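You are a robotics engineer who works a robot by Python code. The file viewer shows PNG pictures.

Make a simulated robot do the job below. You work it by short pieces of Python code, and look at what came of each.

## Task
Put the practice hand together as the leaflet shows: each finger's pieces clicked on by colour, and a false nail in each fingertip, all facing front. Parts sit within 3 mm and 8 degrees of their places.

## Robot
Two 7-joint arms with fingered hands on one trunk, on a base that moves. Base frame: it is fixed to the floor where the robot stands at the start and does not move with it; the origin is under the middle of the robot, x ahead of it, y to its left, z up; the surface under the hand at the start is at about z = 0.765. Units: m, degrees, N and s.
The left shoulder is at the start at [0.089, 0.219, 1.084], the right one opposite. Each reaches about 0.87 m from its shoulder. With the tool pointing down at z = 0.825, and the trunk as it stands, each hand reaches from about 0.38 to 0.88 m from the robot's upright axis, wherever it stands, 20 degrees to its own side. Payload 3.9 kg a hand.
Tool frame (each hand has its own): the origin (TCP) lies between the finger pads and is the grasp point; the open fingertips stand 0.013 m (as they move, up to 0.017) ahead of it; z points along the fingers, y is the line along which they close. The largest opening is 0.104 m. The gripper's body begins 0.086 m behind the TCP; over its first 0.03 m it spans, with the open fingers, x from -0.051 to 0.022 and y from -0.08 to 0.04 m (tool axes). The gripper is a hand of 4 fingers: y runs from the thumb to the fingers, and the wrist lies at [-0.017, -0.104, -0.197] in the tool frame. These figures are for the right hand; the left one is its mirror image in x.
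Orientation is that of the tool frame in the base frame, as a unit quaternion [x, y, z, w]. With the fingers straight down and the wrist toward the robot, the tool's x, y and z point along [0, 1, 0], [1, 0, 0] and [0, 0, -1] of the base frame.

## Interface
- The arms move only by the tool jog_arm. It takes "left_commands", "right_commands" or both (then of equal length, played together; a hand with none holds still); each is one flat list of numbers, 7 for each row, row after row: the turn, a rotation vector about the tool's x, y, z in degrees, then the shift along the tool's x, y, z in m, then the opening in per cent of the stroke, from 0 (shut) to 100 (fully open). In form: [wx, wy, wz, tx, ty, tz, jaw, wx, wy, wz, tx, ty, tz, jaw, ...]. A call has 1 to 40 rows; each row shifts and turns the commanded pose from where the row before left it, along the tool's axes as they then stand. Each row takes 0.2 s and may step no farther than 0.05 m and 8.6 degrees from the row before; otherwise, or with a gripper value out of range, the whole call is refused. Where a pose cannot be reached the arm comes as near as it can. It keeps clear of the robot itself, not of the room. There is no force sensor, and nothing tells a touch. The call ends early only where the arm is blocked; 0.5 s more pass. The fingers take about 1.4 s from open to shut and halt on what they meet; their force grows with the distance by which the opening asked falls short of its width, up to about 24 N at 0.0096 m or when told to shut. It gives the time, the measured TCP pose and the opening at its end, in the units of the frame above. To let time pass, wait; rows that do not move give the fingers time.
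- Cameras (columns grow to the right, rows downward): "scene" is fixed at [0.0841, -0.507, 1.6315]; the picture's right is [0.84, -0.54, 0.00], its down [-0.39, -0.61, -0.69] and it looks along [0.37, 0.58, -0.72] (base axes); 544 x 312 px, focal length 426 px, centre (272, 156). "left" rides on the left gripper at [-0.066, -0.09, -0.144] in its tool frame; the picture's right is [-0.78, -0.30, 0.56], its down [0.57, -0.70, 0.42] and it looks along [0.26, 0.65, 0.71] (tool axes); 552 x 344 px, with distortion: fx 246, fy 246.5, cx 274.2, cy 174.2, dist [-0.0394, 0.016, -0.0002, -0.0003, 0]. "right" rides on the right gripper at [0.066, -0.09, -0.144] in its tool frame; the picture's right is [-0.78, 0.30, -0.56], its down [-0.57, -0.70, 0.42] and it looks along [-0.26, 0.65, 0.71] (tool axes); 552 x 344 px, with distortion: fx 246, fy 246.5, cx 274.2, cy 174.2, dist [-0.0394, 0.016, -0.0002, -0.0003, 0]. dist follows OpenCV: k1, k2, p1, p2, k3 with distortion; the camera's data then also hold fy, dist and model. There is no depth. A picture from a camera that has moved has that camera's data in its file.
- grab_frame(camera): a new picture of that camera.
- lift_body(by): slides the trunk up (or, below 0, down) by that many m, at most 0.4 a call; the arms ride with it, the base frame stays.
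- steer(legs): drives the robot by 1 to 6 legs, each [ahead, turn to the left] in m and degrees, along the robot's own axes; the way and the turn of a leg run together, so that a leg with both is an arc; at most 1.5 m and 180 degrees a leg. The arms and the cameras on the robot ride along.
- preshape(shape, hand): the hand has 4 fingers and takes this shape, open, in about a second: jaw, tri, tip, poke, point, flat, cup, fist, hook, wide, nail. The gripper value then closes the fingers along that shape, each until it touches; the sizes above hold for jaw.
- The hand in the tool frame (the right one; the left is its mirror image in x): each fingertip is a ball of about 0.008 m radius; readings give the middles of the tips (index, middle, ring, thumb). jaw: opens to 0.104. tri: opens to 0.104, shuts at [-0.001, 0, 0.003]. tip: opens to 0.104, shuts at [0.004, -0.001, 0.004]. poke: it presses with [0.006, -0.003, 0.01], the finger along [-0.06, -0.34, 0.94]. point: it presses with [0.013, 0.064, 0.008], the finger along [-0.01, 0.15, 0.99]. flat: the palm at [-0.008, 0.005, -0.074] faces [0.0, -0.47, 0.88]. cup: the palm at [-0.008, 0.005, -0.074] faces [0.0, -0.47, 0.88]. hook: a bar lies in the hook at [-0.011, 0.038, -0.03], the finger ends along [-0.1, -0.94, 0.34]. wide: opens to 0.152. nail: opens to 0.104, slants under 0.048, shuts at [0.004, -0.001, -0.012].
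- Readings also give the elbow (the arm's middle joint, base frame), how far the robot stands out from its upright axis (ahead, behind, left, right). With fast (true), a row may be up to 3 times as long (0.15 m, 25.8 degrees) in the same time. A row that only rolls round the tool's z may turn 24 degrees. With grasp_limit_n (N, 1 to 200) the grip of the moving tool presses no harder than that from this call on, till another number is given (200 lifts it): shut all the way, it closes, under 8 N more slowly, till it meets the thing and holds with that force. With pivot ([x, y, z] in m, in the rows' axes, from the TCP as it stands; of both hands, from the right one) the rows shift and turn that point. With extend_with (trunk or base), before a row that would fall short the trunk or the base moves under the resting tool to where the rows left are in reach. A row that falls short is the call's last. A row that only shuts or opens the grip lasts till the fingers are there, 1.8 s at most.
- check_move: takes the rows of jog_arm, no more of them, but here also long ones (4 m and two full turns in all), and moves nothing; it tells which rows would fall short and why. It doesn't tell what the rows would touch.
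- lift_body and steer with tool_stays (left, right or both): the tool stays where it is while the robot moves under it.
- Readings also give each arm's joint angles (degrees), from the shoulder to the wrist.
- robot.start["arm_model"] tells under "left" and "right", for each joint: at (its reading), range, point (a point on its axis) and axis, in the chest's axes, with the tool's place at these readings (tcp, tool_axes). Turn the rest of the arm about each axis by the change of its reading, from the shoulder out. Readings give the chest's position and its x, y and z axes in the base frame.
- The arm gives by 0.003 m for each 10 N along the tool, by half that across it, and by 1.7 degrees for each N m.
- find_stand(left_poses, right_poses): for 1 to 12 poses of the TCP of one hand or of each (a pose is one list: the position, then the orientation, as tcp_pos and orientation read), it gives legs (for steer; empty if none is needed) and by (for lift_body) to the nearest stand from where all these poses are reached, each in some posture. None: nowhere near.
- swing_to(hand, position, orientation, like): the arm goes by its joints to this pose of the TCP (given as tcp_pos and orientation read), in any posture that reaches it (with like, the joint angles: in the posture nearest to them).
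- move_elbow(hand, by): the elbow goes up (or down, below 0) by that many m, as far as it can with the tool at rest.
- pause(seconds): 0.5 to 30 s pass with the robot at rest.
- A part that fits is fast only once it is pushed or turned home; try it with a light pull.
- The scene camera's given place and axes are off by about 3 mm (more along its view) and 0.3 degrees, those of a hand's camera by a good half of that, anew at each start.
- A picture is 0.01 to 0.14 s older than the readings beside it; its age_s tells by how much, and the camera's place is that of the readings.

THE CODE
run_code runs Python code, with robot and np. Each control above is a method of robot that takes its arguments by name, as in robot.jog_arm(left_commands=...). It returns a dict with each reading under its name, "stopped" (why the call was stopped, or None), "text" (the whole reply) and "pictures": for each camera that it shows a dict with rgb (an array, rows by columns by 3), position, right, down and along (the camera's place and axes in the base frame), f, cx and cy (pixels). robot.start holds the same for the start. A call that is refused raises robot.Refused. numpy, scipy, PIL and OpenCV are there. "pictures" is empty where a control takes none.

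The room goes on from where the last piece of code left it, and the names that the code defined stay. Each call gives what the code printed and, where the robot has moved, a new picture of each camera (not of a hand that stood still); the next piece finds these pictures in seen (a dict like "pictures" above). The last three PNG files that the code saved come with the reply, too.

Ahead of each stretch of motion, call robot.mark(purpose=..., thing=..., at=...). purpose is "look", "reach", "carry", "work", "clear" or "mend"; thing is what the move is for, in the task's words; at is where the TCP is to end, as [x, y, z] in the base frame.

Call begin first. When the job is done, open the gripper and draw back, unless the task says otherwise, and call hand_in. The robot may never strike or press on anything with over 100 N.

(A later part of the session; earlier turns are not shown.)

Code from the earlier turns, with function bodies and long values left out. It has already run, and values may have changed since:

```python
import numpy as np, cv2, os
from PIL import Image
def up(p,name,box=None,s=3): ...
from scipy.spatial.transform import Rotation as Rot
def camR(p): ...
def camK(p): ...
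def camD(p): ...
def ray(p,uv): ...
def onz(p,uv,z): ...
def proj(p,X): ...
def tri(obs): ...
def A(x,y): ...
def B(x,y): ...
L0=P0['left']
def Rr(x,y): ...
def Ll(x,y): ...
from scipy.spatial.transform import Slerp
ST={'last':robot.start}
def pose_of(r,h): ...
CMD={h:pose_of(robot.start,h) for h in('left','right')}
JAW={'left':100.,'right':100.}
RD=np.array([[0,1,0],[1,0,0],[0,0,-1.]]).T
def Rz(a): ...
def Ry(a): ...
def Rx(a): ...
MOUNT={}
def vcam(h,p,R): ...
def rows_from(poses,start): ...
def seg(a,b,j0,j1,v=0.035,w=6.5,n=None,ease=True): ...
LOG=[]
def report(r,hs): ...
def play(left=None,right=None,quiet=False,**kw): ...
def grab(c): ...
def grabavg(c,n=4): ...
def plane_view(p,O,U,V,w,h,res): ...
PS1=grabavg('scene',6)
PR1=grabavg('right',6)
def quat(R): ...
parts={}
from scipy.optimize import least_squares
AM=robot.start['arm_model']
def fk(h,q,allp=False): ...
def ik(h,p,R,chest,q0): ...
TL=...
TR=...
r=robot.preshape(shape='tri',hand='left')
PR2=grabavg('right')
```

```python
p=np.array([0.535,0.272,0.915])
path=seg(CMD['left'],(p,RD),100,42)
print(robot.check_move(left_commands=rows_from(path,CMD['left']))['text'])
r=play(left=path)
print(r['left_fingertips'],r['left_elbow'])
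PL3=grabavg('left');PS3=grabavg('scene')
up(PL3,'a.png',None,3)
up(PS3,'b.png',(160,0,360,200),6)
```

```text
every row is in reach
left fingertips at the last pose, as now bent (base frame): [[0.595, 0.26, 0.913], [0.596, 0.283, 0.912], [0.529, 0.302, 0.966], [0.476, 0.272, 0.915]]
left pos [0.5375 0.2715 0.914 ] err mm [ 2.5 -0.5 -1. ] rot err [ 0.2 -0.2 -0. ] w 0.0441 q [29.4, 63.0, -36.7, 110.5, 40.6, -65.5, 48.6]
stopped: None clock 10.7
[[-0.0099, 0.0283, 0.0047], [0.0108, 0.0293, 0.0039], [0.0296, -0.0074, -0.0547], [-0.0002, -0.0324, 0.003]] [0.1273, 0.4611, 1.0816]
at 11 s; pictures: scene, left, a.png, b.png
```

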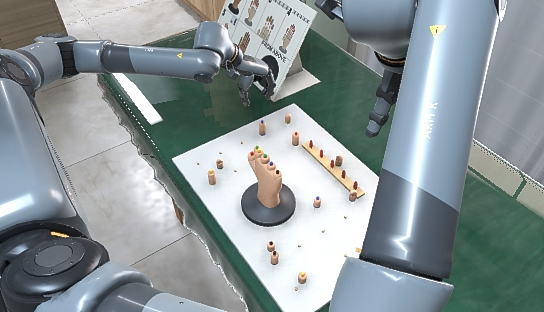

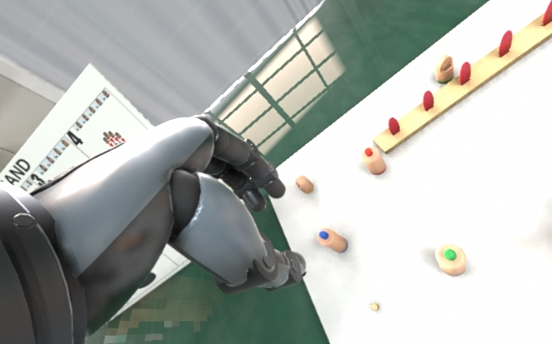

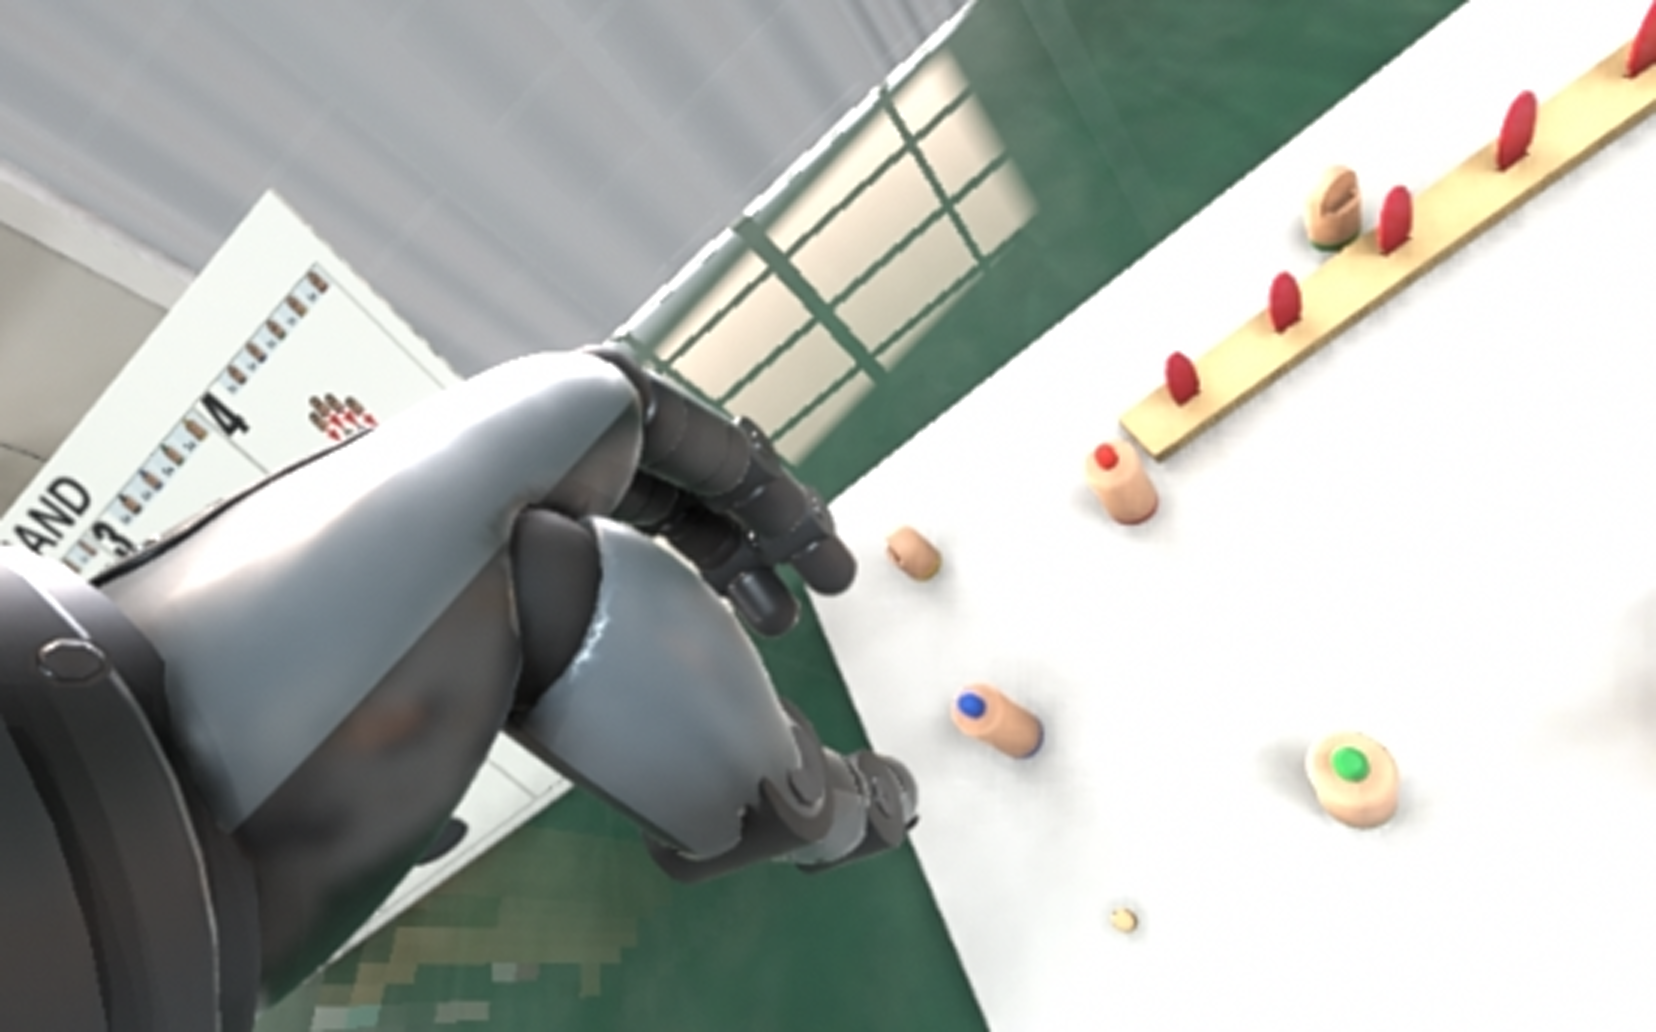

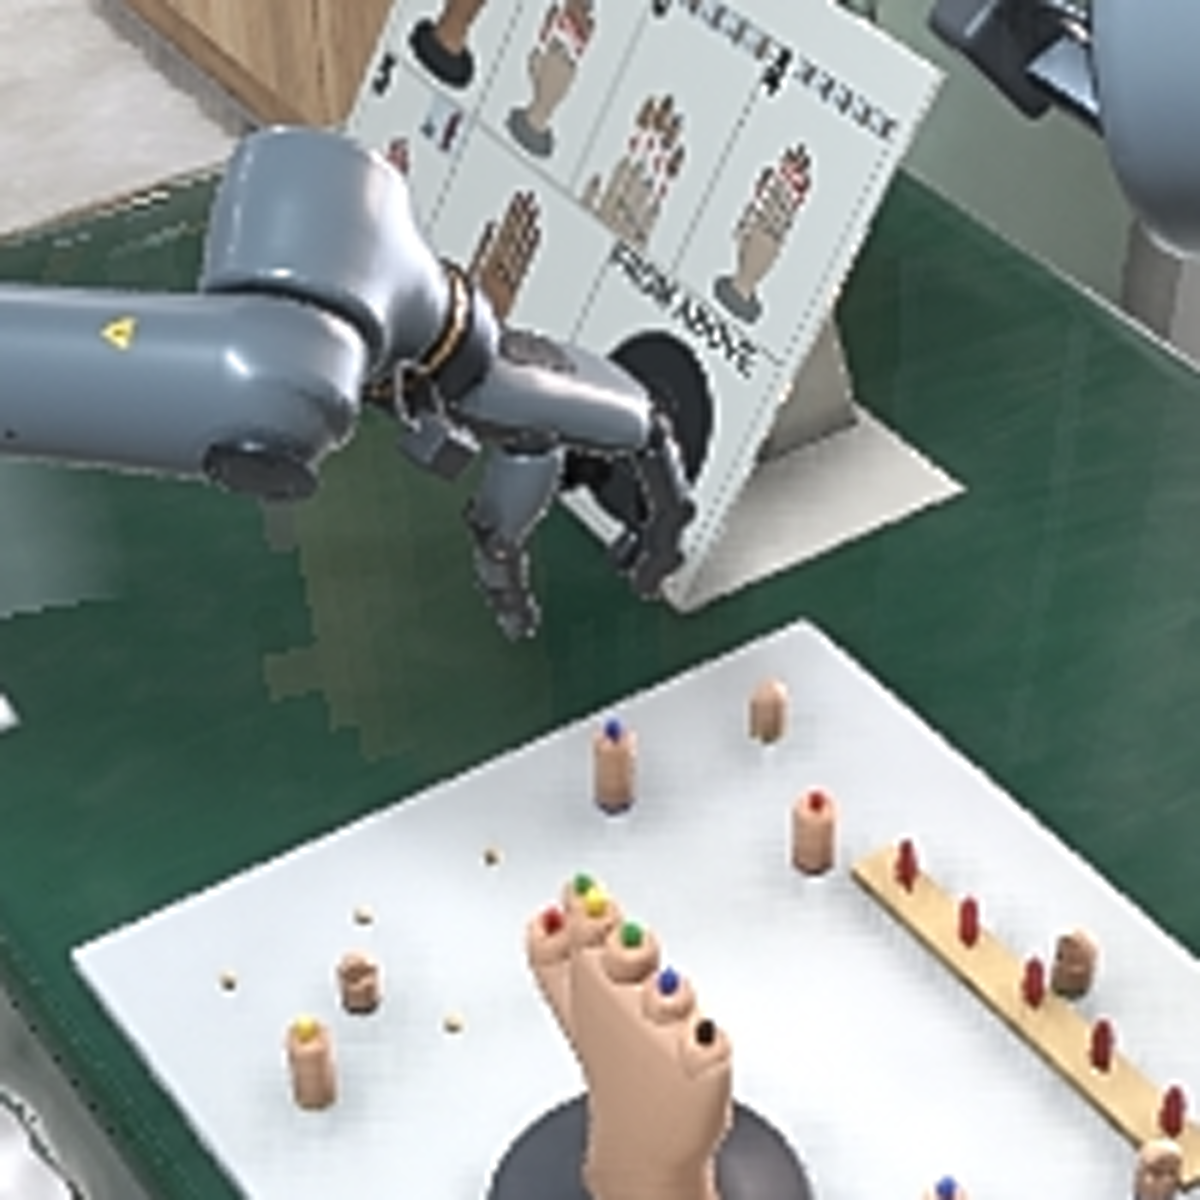

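```python
for r in LOG:
    if 'left' in r['pictures']:
        p,R=pose_of(r,'left'); c=r['pictures']['left']; print(R.T@(c['position']-p),c['position'])
print(PL3['position'],seen['left']['position'])
def score(rgb,col):
    f=rgb.astype(float); R_,G_,B_=f[...,0],f[...,1],f[...,2]; s=f.sum(-1)+30
    if col=='b': return (B_-R_)/s
    if col=='g': return (G_-R_)/s
    if col=='r': return (R_-G_)/s
    if col=='y': return (G_-B_)/s
    if col=='k': return -R_/400
def blob(p,uv,col,rad):
    # soft centroid of the colour blob near uv
    sc=score(p['rgb'],col); H,W=sc.shape
    u0,v0=int(round(uv[0])),int(round(uv[1])); w=int(np.ceil(rad*1.7+2))
    if u0-w<0 or v0-w<0 or u0+w>=W or v0+w>=H: return None
    c=sc[v0-w:v0+w+1,u0-w:u0+w+1]; c=cv2.resize(c,None,fx=4,fy=4,interpolation=cv2.INTER_CUBIC)
    yy,xx=np.mgrid[:c.shape[0],:c.shape[1]]; X=(xx+.5)/4-.5+u0-w; Y=(yy+.5)/4-.5+v0-w
    near=np.hypot(X-uv[0],Y-uv[1])<rad*1.0+1
    hi=np.percentile(c[near],92); 
    bg=np.percentile(c,60) if col in 'rk' else np.percentile(c,70)
    if hi-bg<0.05: return None
    m=(c>(hi+bg)/2).astype(np.uint8); n,lab=cv2.connectedComponents(m)
    k=lab[near][np.argmax(c[near])]; m=lab==k
    return np.array([X[m].mean(),Y[m].mean()]),m.sum()/16
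VIEWS={'S':('scene',PS1),'L0':('left',L0),'R0':('right',PR1),'R2':('right',PR2),'L3':('left',PL3)}
PT={'bL':[0.5507,0.2706,0.8254],'gL':[0.4836,0.1879,0.8278],'rL':[0.6079,0.185,0.8189],'yL':parts['yL'],'kL':parts['kL'],'kM':parts['kM'],'yM':parts['yM'],'bM':[0.5273,-0.0241,0.808],'gM':[0.6394,-0.1876,0.8102],
 'rH':parts['hr'],'yH':[0.427,0.0808,0.9392],'gH':[0.4285,0.0576,0.9417],'bH':parts['hb'],'kH':parts['hk'],
 'rN1':[0.6301,0.1425,0.801],'rN2':[0.6322,0.0975,0.8001],'rN3':[0.6341,0.0525,0.7997],'rN4':[0.6355,0.0071,0.8006],'rN5':[0.6374,-0.0377,0.8008]}
PT={k:np.array(v,float) for k,v in PT.items()}
OBS={}
def detect(vn,names=None,show=True,fn='a.png'):
    cam,p=VIEWS[vn]; pc=corr(vn) if 'corr' in globals() else p; tiles=[]
    for k in (names or PT):
        X=PT[k]; 
        d=(X-pc['position'])@pc['along']
        if d<0.05: continue
        uv=proj(pc,X); 
        if not(0<uv[0]<p['rgb'].shape[1] and 0<uv[1]<p['rgb'].shape[0]): continue
        if np.degrees(np.arccos(d/np.linalg.norm(X-pc['position'])))>56: continue
        rad=(0.010 if k[1]=='N' else 0.0045)*p['f']/d
        b=blob(p,uv,k[0],rad)
        if b is None: continue
        OBS[(vn,k)]=b[0]
        w=max(8,int(rad*2.2)); s=120/(2*w)
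        M=np.array([[s,0,60-b[0][0]*s],[0,s,60-b[0][1]*s]]); t=cv2.warpAffine(p['rgb'],M,(120,120),flags=cv2.INTER_CUBIC)
        cv2.drawMarker(t,(60,60),(255,0,255),cv2.MARKER_CROSS,8); cv2.putText(t,vn+' '+k,(2,12),0,0.45,(255,0,255),1); tiles.append(t)
    return tiles
def sheet(tiles,fn,n=10):
    tiles=tiles+[np.zeros_like(tiles[0])]*((-len(tiles))%n)
    Image.fromarray(np.vstack([np.hstack(tiles[i:i+n]) for i in range(0,len(tiles),n)])).save(fn)
T=[]
for v in VIEWS: T+=detect(v)
sheet(T,'a.png')
```

```text
[0.4447 0.2067 1.0578] [0.4447 0.2067 1.0578]
at 11 s; pictures: a.png
```

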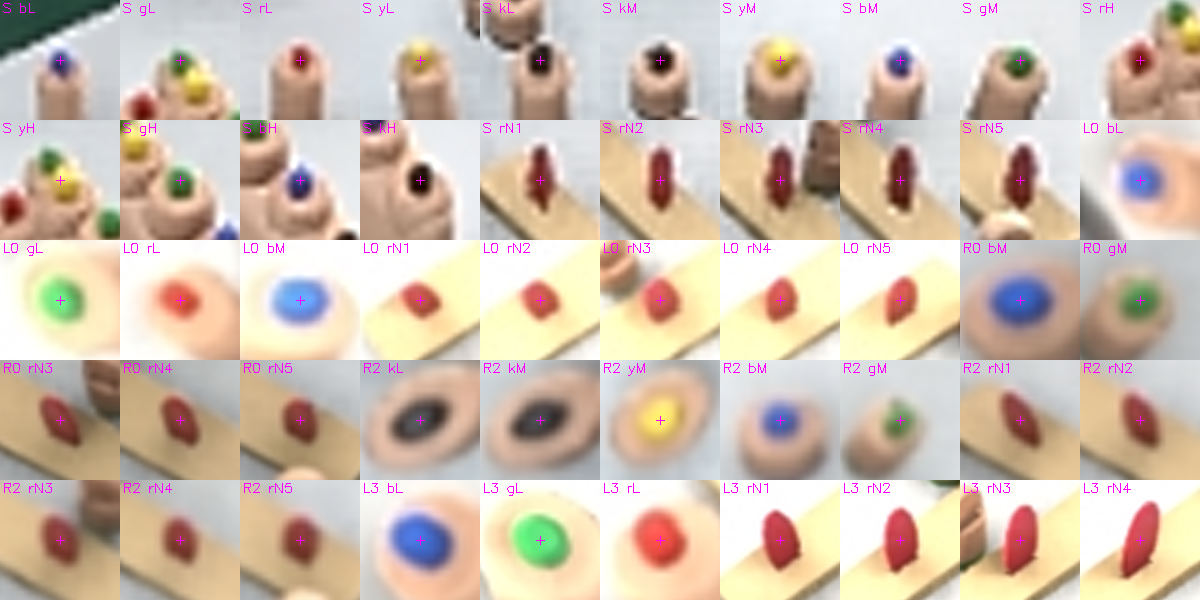

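```python
CAL={c:np.zeros(6) for c in('scene','left','right')}; VN={}
def apply(p,x):
    R=camR(p); q=dict(p); q['position']=p['position']+R@x[:3]*1e-3; M=R@Rot.from_rotvec(np.radians(x[3:])).as_matrix()
    q['right'],q['down'],q['along']=M[:,0],M[:,1],M[:,2]; return q
def corr(vn):
    cam,p=VIEWS[vn]; return apply(p,CAL[cam]+VN.get(vn,np.zeros(6)))
def fastproj(p,X):
    c=(X-p['position'])@np.stack([p['right'],p['down'],p['along']],1); x=c[:,0]/c[:,2];y=c[:,1]/c[:,2]
    k1,k2,p1,p2,k3=camD(p); r2=x*x+y*y; g=1+k1*r2+k2*r2*r2
    return np.stack([p['f']*(x*g+2*p1*x*y+p2*(r2+2*x*x))+p['cx'],p.get('fy',p['f'])*(y*g+p1*(r2+2*y*y)+2*p2*x*y)+p['cy']],1)
def ba(verbose=True,sv=0.6,sr=0.08):
    names=[k for k in PT if sum(1 for (v,n) in OBS if n==k)>=2]
    vs=[v for v in VIEWS if VIEWS[v][0]!='scene' and any(a==v and n in names for a,n in OBS)]
    allv=[v for v in VIEWS if any(a==v and n in names for a,n in OBS)]
    idx={v:[(names.index(n),OBS[(a,n)],1.0 if n[1]=='N' else 0.3) for (a,n) in OBS if a==v and n in names] for v in allv}
    cs=list(CAL)
    x0=np.r_[np.concatenate([CAL[c] for c in cs]),np.concatenate([VN.get(v,np.zeros(6)) for v in vs]),np.concatenate([PT[k]*1000 for k in names])]
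    def un(x): return {c:x[6*i:6*i+6] for i,c in enumerate(cs)},{v:x[18+6*i:24+6*i] for i,v in enumerate(vs)},x[18+6*len(vs):].reshape(-1,3)/1000
    def f(x,det=False):
        C,V,X=un(x); res=[]; D={}
        for v in allv:
            cam,p=VIEWS[v]; q=apply(p,C[cam]+V.get(v,0)); I=[i for i,_,_ in idx[v]]
            e=fastproj(q,X[I])-np.array([o for _,o,_ in idx[v]]); D[v]={names[i]:e[j].round(1).tolist() for j,i in enumerate(I)}
            res.append((e/np.array([s for _,_,s in idx[v]])[:,None]).ravel())
        if det: return D
        res=np.concatenate(res); res=np.sign(res)*np.sqrt(2*4*(np.sqrt(1+res**2/4)-1))
        pr=[C['scene']/[2,2,4,.25,.25,.25],C['left']/[1.2,1.2,1.5,.15,.15,.15],C['right']/[1.2,1.2,1.5,.15,.15,.15]]+[V[v]/[sv,sv,sv,sr,sr,sr] for v in vs]
        return np.r_[res,np.concatenate(pr)]
    s=least_squares(f,x0,method='lm'); C,V,X=un(s.x); CAL.update(C);VN.update(V)
    cov=np.linalg.inv(s.jac.T@s.jac); sd=np.sqrt(np.diag(cov))[18+6*len(vs):].reshape(-1,3)
    for k,p in zip(names,X): PT[k]=p
    if verbose:
        print('cost',round(2*s.cost,1),'dof',len(s.fun)-len(s.x))
        for c in CAL: print(c,CAL[c].round(2))
        for v in vs[-6:]: print(v,VN[v].round(2))
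        for k,e in zip(names,sd): print(k,PT[k],e.round(1))
        D=f(s.x,True)
        print({(v,k):e for v in D for k,e in D[v].items() if np.hypot(*e)>0.6 and k[1]!='N'})
OBS.pop(('S','yH'),None); OBS.pop(('S','gL'),None)
OBS[('S','yH')]=np.array(A(496,302))
ba()
up(PL3,'a.png',(280,130,490,300),7)
up(PL3,'b.png',(400,10,540,120),10)
```

```text
cost 12.7 dof 47
scene [-0.28 -0.07 -0.14 -0.04  0.11  0.02]
left [-0.05 -0.4  -0.2  -0.15  0.05 -0.02]
right [-0.34  0.14  0.16 -0.02 -0.1  -0.06]
L0 [ 0.2   0.4  -0.52 -0.08  0.05  0.  ]
R0 [ 0.15 -0.21  0.19  0.02  0.04  0.02]
R2 [-0.23  0.24 -0.16 -0.03 -0.07 -0.03]
L3 [-0.21 -0.5   0.49  0.04 -0.03 -0.01]
bL [0.5495 0.2695 0.8262] [1.7 1.8 3.1]
gL [0.4825 0.1868 0.8274] [1.3 1.3 3. ]
rL [0.6076 0.1841 0.8168] [1.7 1.4 2.4]
kL [ 0.3527 -0.0989  0.8131] [1.3 1.5 2.9]
kM [ 0.3643 -0.0669  0.8001] [1.3 1.5 3.1]
yM [ 0.3783 -0.1691  0.8023] [1.4 1.4 3. ]
bM [ 0.5268 -0.0249  0.8088] [1.4 1.3 2.2]
gM [ 0.64   -0.1881  0.8099] [2.  1.4 3.2]
rN1 [0.6306 0.1419 0.7982] [2.1 1.6 3.1]
rN2 [0.6319 0.0967 0.7989] [2.  1.5 2.9]
rN3 [0.6337 0.0516 0.7992] [1.8 1.5 2.5]
rN4 [0.635  0.0065 0.7995] [1.7 1.5 2.4]
rN5 [ 0.6373 -0.0383  0.7981] [2.1 1.6 3.7]
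{}
at 11 s; pictures: a.png, b.png
```

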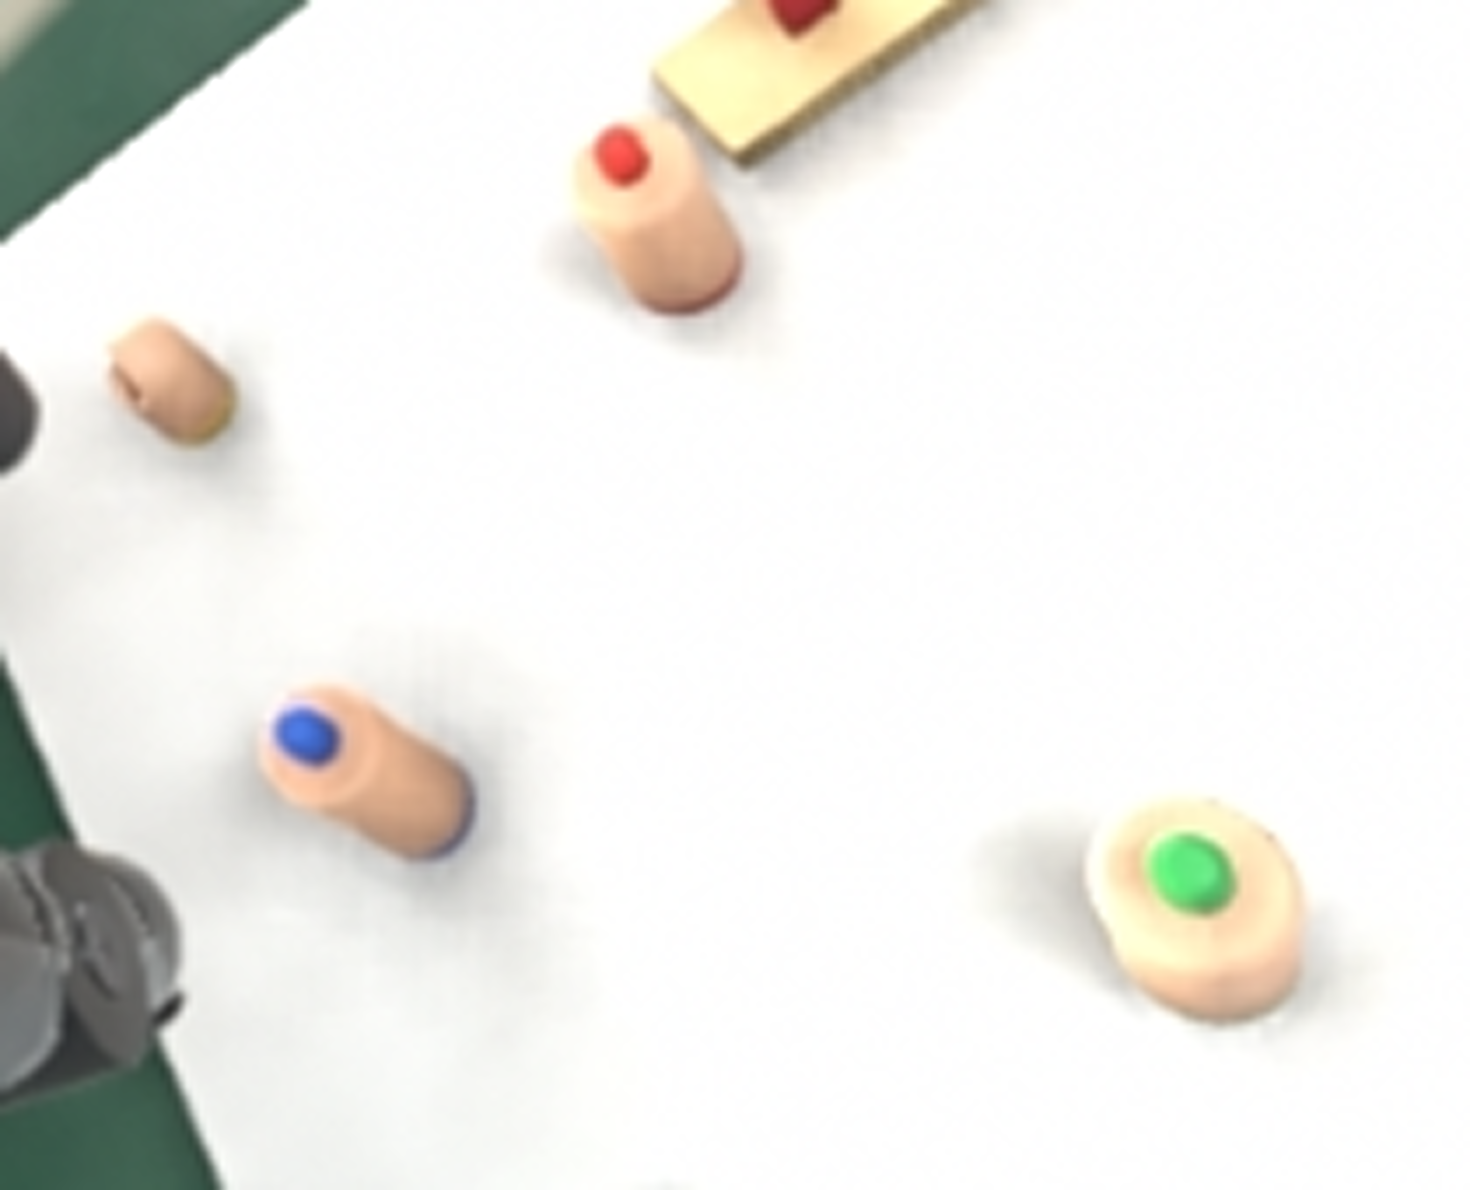

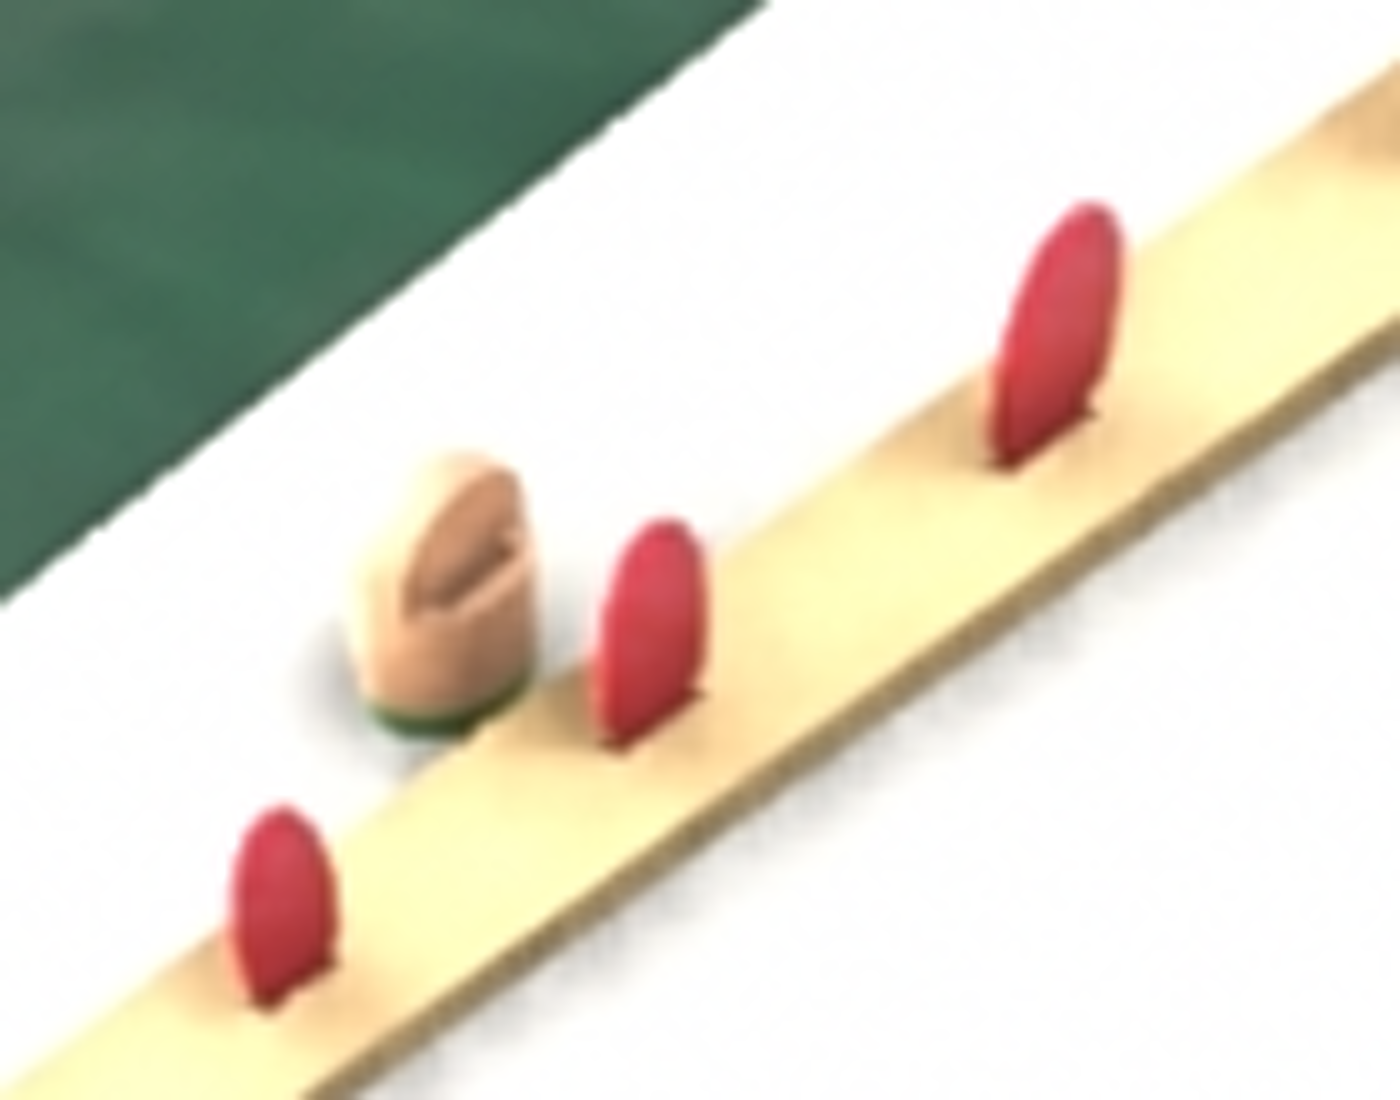

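```python
def circle(c,r,ax=None,n=48):
    t=np.linspace(0,2*np.pi,n); P=np.stack([r*np.cos(t),r*np.sin(t),0*t],1)
    if ax is not None: P=P@ax.T
    return np.array(c)+P
def overlay(p,center,half,curves,s=8,rect=True,size=700):
    # virtual upright camera aimed at center; half = half width in m at the center
    o=p['position']; a=np.array(center)-o; D=np.linalg.norm(a); a/=D
    r=np.cross(a,[0,0,1.]); r/=np.linalg.norm(r); d=np.cross(a,r)
    g=(np.arange(size)-size/2+.5)*(2*half/size)
    X=np.array(center)+g[None,:,None]*r+g[:,None,None]*d
    uv=fastproj(p,X.reshape(-1,3)).reshape(size,size,2).astype(np.float32)
    im=cv2.remap(p['rgb'],uv[...,0],uv[...,1],cv2.INTER_CUBIC)
    for cv_,col in curves:
        cv_=np.atleast_2d(cv_); v=cv_-o; v=v*(D/(v@a))[:,None]; q=np.stack([v@r,v@d],1)/(2*half/size)+size/2-.5
        if len(q)==1: cv2.drawMarker(im,tuple(q[0].round().astype(int).tolist()),col,cv2.MARKER_CROSS,10)
        else: cv2.polylines(im,[(q*16).round().astype(np.int32)],False,col,1,cv2.LINE_AA,4)
    return im
MG=(255,0,255);CY=(0,200,255);GR=(0,160,0)
ims=[]
for k in('bL','gL','rL'):
    X=PT[k]; zt=X[2]-0.004
    ims.append(overlay(corr('L3'),[X[0],X[1],0.805],0.025,[(circle([X[0],X[1],zt],0.0088),MG),(circle([X[0],X[1],0.777],0.0088),CY),(circle([X[0],X[1],zt],0.004),MG),(X,MG)],size=500))
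for k in('bL','kL','rL'):
    X=PT[k]; zt=X[2]-0.004
    ims.append(overlay(corr('S'),[X[0],X[1],0.805],0.03,[(circle([X[0],X[1],zt],0.0088),MG),(circle([X[0],X[1],0.777],0.0088),CY),(X,MG)],size=500))
sheet(ims,'a.png',3)
```

```text
at 11 s; pictures: a.png
```

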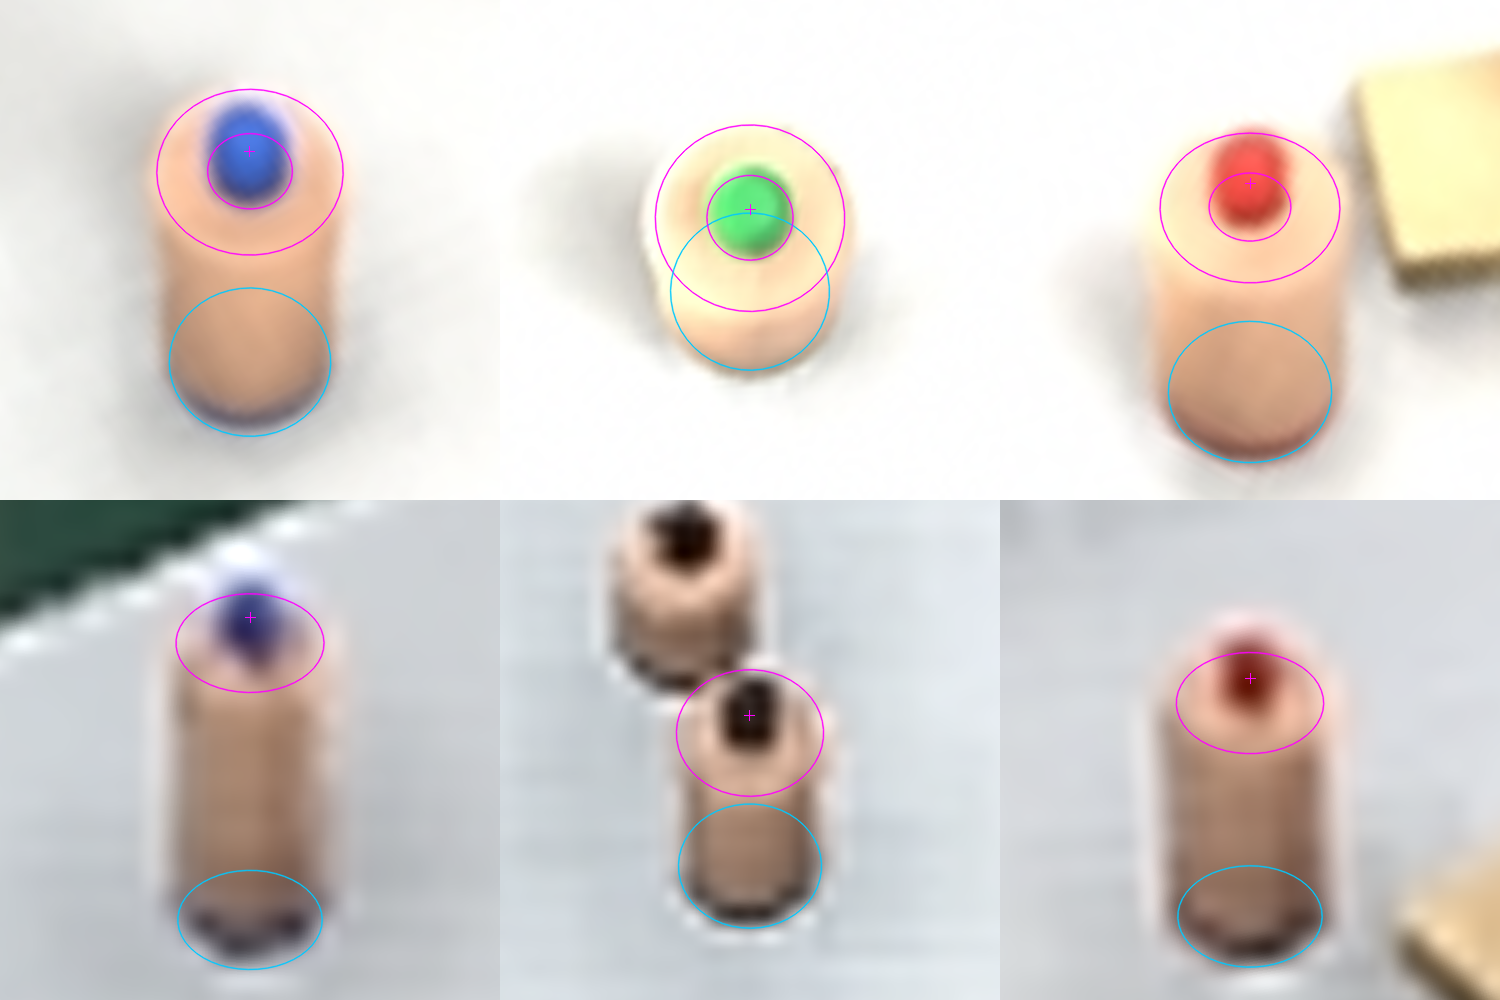

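```python
def chain(h,wps,start=None,j=None):
    # wps: list of (p,R,jaw,opts)
    a=start or CMD[h]; j0=JAW[h] if j is None else j; out=[]
    for p,R,jj,o in wps:
        b=(np.array(p,float),R); out+=seg(a,b,j0,jj,**o); a=b; j0=jj
    return out
def spline(h,wps,v=0.035,w=6.5,start=None,j=None,vend=0.006,vstart=0.008,acc=0.012,blend=0.03):
    # smooth path through waypoints (p,R,jaw) with rounded corners and gentle start and end
    a=start or CMD[h]; P=[a[0]]+[np.array(x[0],float) for x in wps]; Rs=[a[1]]+[x[1] for x in wps]; J=[JAW[h] if j is None else j]+[x[2] for x in wps]
    L=[max(np.linalg.norm(P[i+1]-P[i]),np.degrees(np.linalg.norm(Rot.from_matrix(Rs[i].T@Rs[i+1]).as_rotvec()))*v/w,1e-6) for i in range(len(wps))]
    s=np.r_[0,np.cumsum(L)]; sl=Slerp(s,Rot.from_matrix(Rs)); P=np.array(P)
    lin=lambda t:np.array([np.interp(t,s,P[:,k]) for k in range(3)])
    def pos(t):
        for i in range(1,len(s)-1):
            b=min(blend,L[i-1]/2,L[i]/2)
            if abs(t-s[i])<b:
                u=(t-s[i]+b)/(2*b); return (1-u)**2*lin(s[i]-b)+2*u*(1-u)*P[i]+u*u*lin(s[i]+b)
        return lin(t)
    ts=[0.]
    while ts[-1]<s[-1]:
        t=ts[-1]; rem=s[-1]-t
        ts.append(t+min(v,np.sqrt(vstart**2+2*acc*t),max(vend,np.sqrt(vend**2+2*acc*rem)-acc*1.2)))
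    ts=np.array(ts[1:])*s[-1]/ts[-1]; ts[-1]=s[-1]
    return [(pos(t),sl(t).as_matrix(),float(np.interp(t,s,J))) for t in ts]
def hold(last,j,n=1): return [(last[0],last[1],j)]*n
def tcp_cam(h,pic):
    R=camR(pic)@MOUNT[h][1].T; return pic['position']-R@MOUNT[h][0],R
def snap(h,name=None,n=3):
    p=grabavg(h,n); q,R=tcp_cam(h,p)
    print(h,'tcp by camera',q,'err mm',((q-CMD[h][0])*1000).round(1),'rot',np.degrees(Rot.from_matrix(R@CMD[h][1].T).as_rotvec()).round(2))
    if name: VIEWS[name]=(h,p)
    return p
X=PT['bL']; g=np.array([X[0],X[1]-0.0005,0.812])
robot.mark(purpose='reach',thing='blue long finger piece',at=g.tolist())
path=spline('left',[(g+[0,0,0.045],RD,42),(g,RD,42)])
print(len(path))
r=play(left=path)
PL4=snap('left','L4')
up(PL4,'a.png',(200,130,380,310),6)
```

```text
8
left pos [0.5504 0.269  0.8109] err mm [ 0.9 -0.  -1.1] rot err [ 0.2 -0.2  0. ] w 0.044 q [26.7, 53.7, -43.0, 97.7, 30.5, -55.4, 48.4]
stopped: None clock 12.7
left tcp by camera [0.5506 0.2674 0.8119] err mm [ 1.2 -1.7 -0.1] rot [ 0.01 -0.05  0.09]
at 13 s; pictures: scene, left, a.png
```

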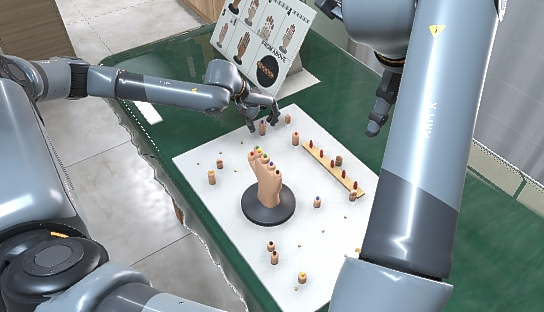

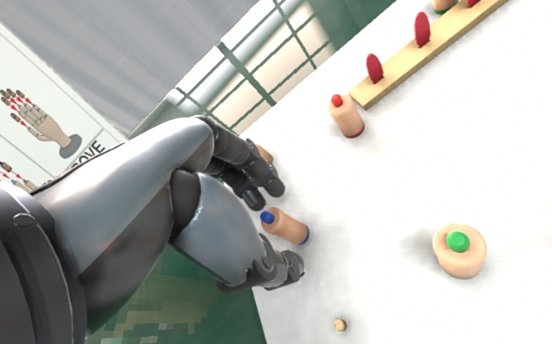

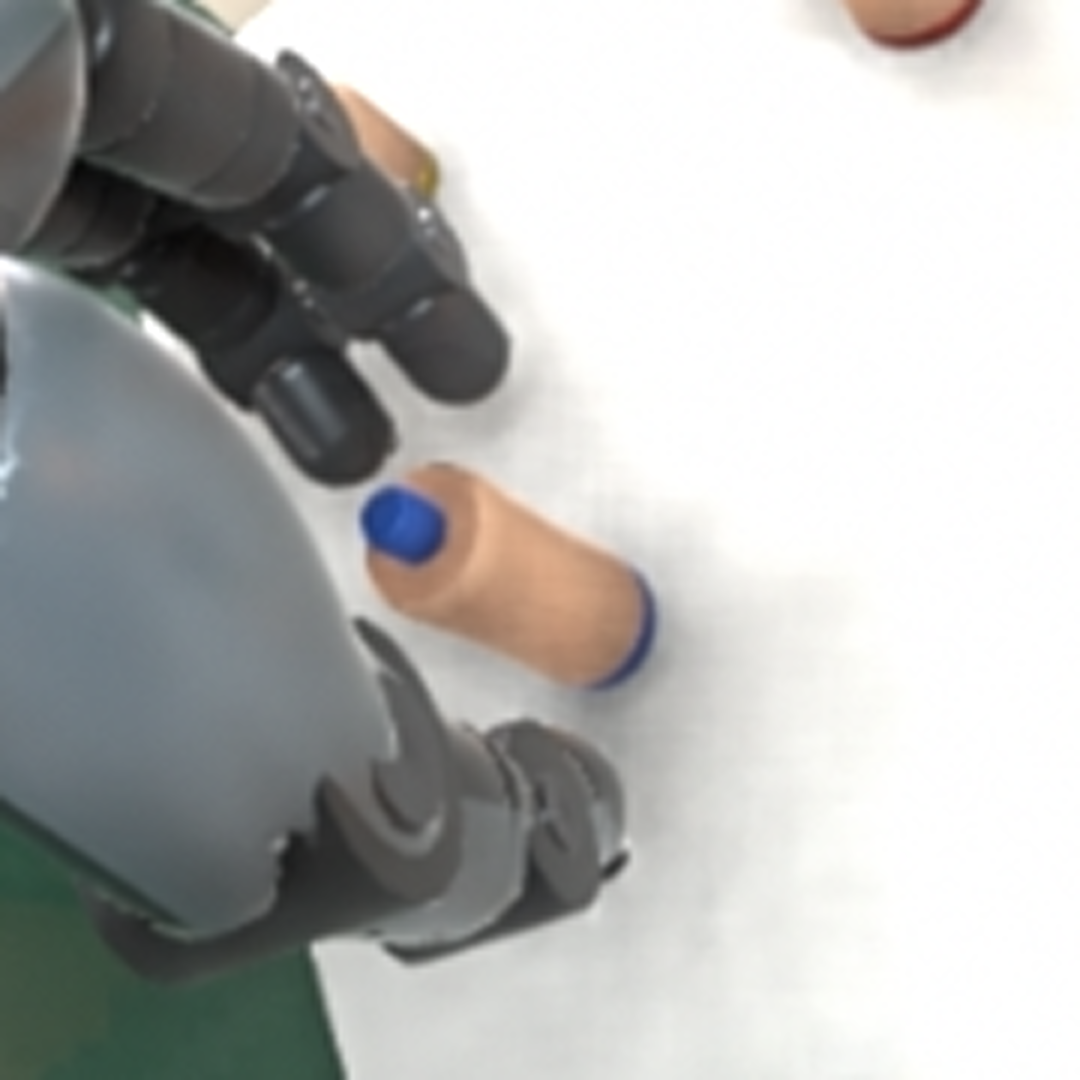

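```python
sheet(detect('L4',['bL','gL','rL','rN1','rN2']),'b.png',5)
ba(sv=0.9)
def tool_of(vn):
    h=VIEWS[vn][0]; p=VIEWS[vn][1]
    return tcp_cam(h,apply(p,VN.get(vn,np.zeros(6))))
def sphere(p,c,r):
    a=np.array(c)-p['position'];a/=np.linalg.norm(a);u=np.cross(a,[0,0,1.]);u/=np.linalg.norm(u);v=np.cross(a,u)
    return circle(c,r,np.stack([u,v,a],1))
q,R=tool_of('L4'); print('peg in tool',R.T@(PT['bL']-q))
c=corr('L4'); X=PT['bL']
cur=[(sphere(c,q+R@np.array(t),0.008),CY) for t in ST['last']['left_fingertips']]+[(circle([X[0],X[1],X[2]-0.004],0.0088),MG),(circle([X[0],X[1],0.777],0.0088),MG)]
Image.fromarray(overlay(c,q,0.05,cur,size=1000)).save('a.png')
```

```text
cost 14.0 dof 57
scene [-0.29 -0.19  0.62 -0.04  0.16  0.01]
left [-0.04 -0.19 -0.28 -0.05  0.05 -0.03]
right [-0.13  0.1   0.28  0.01 -0.06 -0.06]
L0 [ 0.38  0.27 -0.67 -0.03  0.03 -0.01]
R0 [ 0.28 -0.34  0.32  0.02  0.03  0.01]
R2 [-0.35  0.4  -0.22 -0.01 -0.05 -0.03]
L3 [-0.08 -1.3   0.76  0.04 -0.02 -0.03]
L4 [-0.33  0.92 -0.19 -0.02 -0.    0.03]
bL [0.5506 0.2691 0.8254] [1.5 1.5 2.1]
gL [0.4832 0.1861 0.8282] [1.3 1.3 2.5]
rL [0.6082 0.1834 0.8174] [1.5 1.3 1.9]
kL [ 0.3534 -0.0993  0.8136] [1.3 1.4 2.9]
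kM [ 0.365  -0.0674  0.8006] [1.3 1.5 3. ]
yM [ 0.379  -0.1694  0.8029] [1.4 1.4 2.9]
bM [ 0.5273 -0.0254  0.8094] [1.3 1.3 2.1]
gM [ 0.6406 -0.1885  0.8104] [1.9 1.4 3.2]
rN1 [0.6311 0.1412 0.7995] [1.9 1.4 2.3]
rN2 [0.6324 0.0961 0.8002] [1.8 1.5 2.2]
rN3 [0.6342 0.051  0.7999] [1.7 1.4 2.3]
rN4 [0.6355 0.0059 0.8003] [1.7 1.5 2.2]
rN5 [ 0.6377 -0.0389  0.7989] [2.1 1.6 3.6]
{}
peg in tool [ 0.001   0.0007 -0.0136]
at 13 s; pictures: b.png, a.png
```

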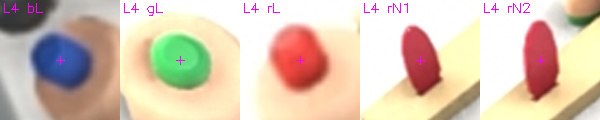

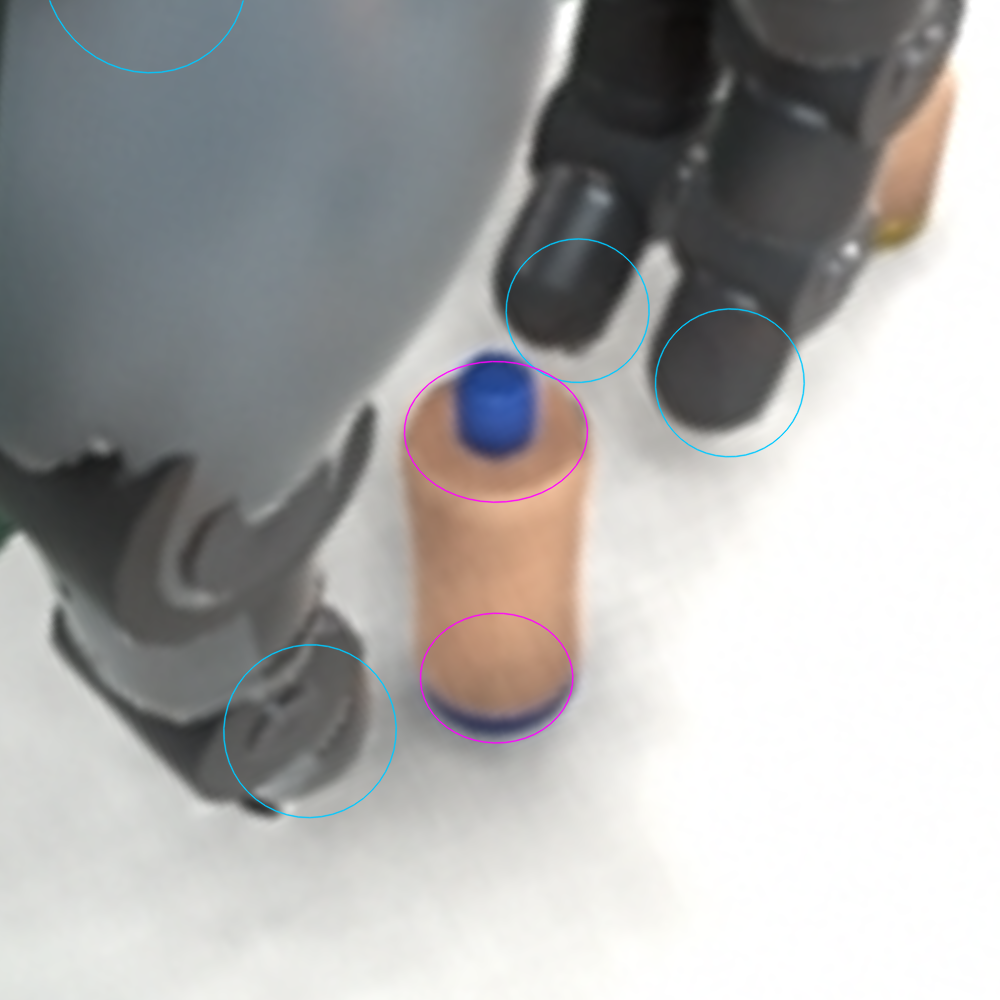

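```python
MOUNT['left']=(np.array([-0.066,-0.09,-0.144]),MOUNT['left'][1]); MOUNT['right']=(np.array([0.066,-0.09,-0.144]),MOUNT['right'][1])
r=play(left=[(*CMD['left'],0)])
print(r['left_fingertips'])
PL5=snap('left','L5')
def handview(vn,r,extra=[],half=0.04,size=750):
    h=VIEWS[vn][0]; q,R=tool_of(vn); c=corr(vn)
    cur=[(sphere(c,q+R@np.array(t),0.008),CY) for i,t in enumerate(r[h+'_fingertips']) if t[2]>-0.03]+extra
    return overlay(c,q+R@[0,0,0.012],half,cur,size=size)
X=PT['bL']
ex=[(circle([X[0],X[1],X[2]-0.004],0.0088),MG),(circle([X[0],X[1],0.777],0.0088),MG)]
im1=handview('L5',r,ex)
Image.fromarray(im1).save('a.png')
```

```text
left pos [0.5502 0.2692 0.8126] err mm [0.7 0.2 0.6] rot err [ 0.2 -0.2  0. ] w 0.0084 q [26.7, 53.8, -43.0, 97.8, 30.5, -55.5, 48.5]
stopped: None clock 14.4
[[-0.0085, 0.0136, 0.0039], [0.0108, 0.0068, 0.0056], [0.0296, -0.0074, -0.0547], [-0.0004, -0.0175, 0.0031]]
left tcp by camera [0.5507 0.2686 0.8122] err mm [ 1.3 -0.5  0.2] rot [ 0.02 -0.09  0.08]
at 14 s; pictures: scene, left, a.png
```

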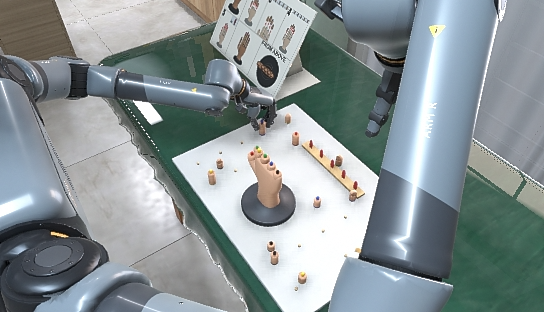

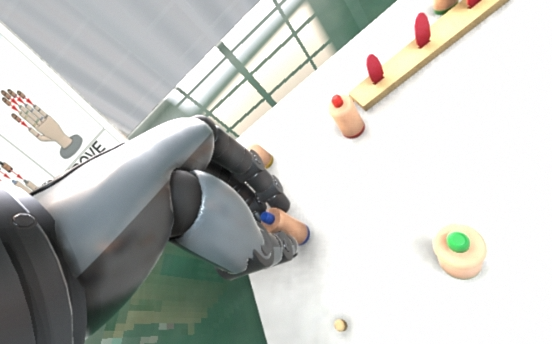

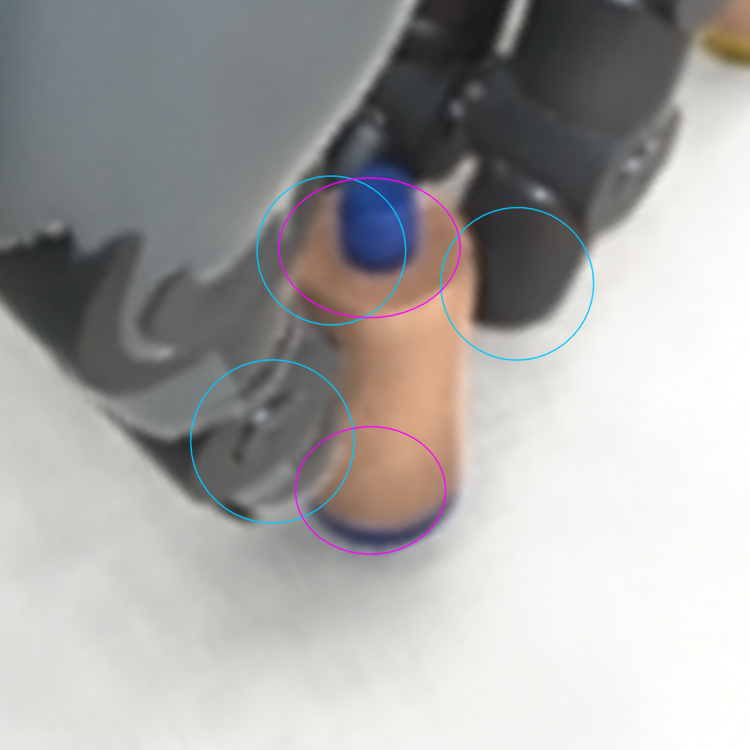

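```python
sheet(detect('L5',['bL','gL','rL','rN1','rN2']),'b.png',5)
OBS.pop(('L5','bL'))
print(proj(corr('L4'),PT['bL']),blob(PL5,proj(corr('L4'),PT['bL']),'b',6))
p0=CMD['left'][0]
hov=np.array([0.435,0.055,1.02])
robot.mark(purpose='carry',thing='blue long finger piece',at=[0.429,0.032,0.972])
path=spline('left',[(p0+[0,0,0.06],RD,0),(np.array([0.50,0.20,1.0]),RD,0),(hov,RD,0)],vstart=0.004,acc=0.008)
print(len(path),robot.check_move(left_commands=rows_from(path,CMD['left']))['text'])
r=play(left=path)
print(r['left_fingertips'],r['left_elbow'])
PL6=snap('left','L6'); PS6=grabavg('scene')
up(PL6,'a.png',(200,130,452,344),5)
up(PS6,'b.png',(200,60,330,190),8)
```

```text
[266.3693 216.8456] (array([266.3454, 217.0911]), np.float64(110.3125))
17 every row is in reach
left fingertips at the last pose, as now bent (base frame): [[0.449, 0.047, 1.016], [0.442, 0.066, 1.015], [0.428, 0.085, 1.074], [0.418, 0.055, 1.017]]
left pos [0.4352 0.055  1.021 ] err mm [0.2 0.  1. ] rot err [ 0.2 -0.2  0.2] w 0.0034 q [49.5, 44.9, -48.8, 130.2, 35.6, -101.4, 74.3]
stopped: None clock 18.2
[[-0.0088, 0.0153, 0.0044], [0.0109, 0.0043, 0.0031], [0.0298, -0.0037, -0.064], [0.0019, -0.011, 0.0017]] [0.2214, 0.375, 1.0803]
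left tcp by camera [0.4346 0.0565 1.0209] err mm [-0.4  1.5  0.9] rot [ 0.12 -0.18  0.14]
at 18 s; pictures: scene, left, a.png, b.png
```

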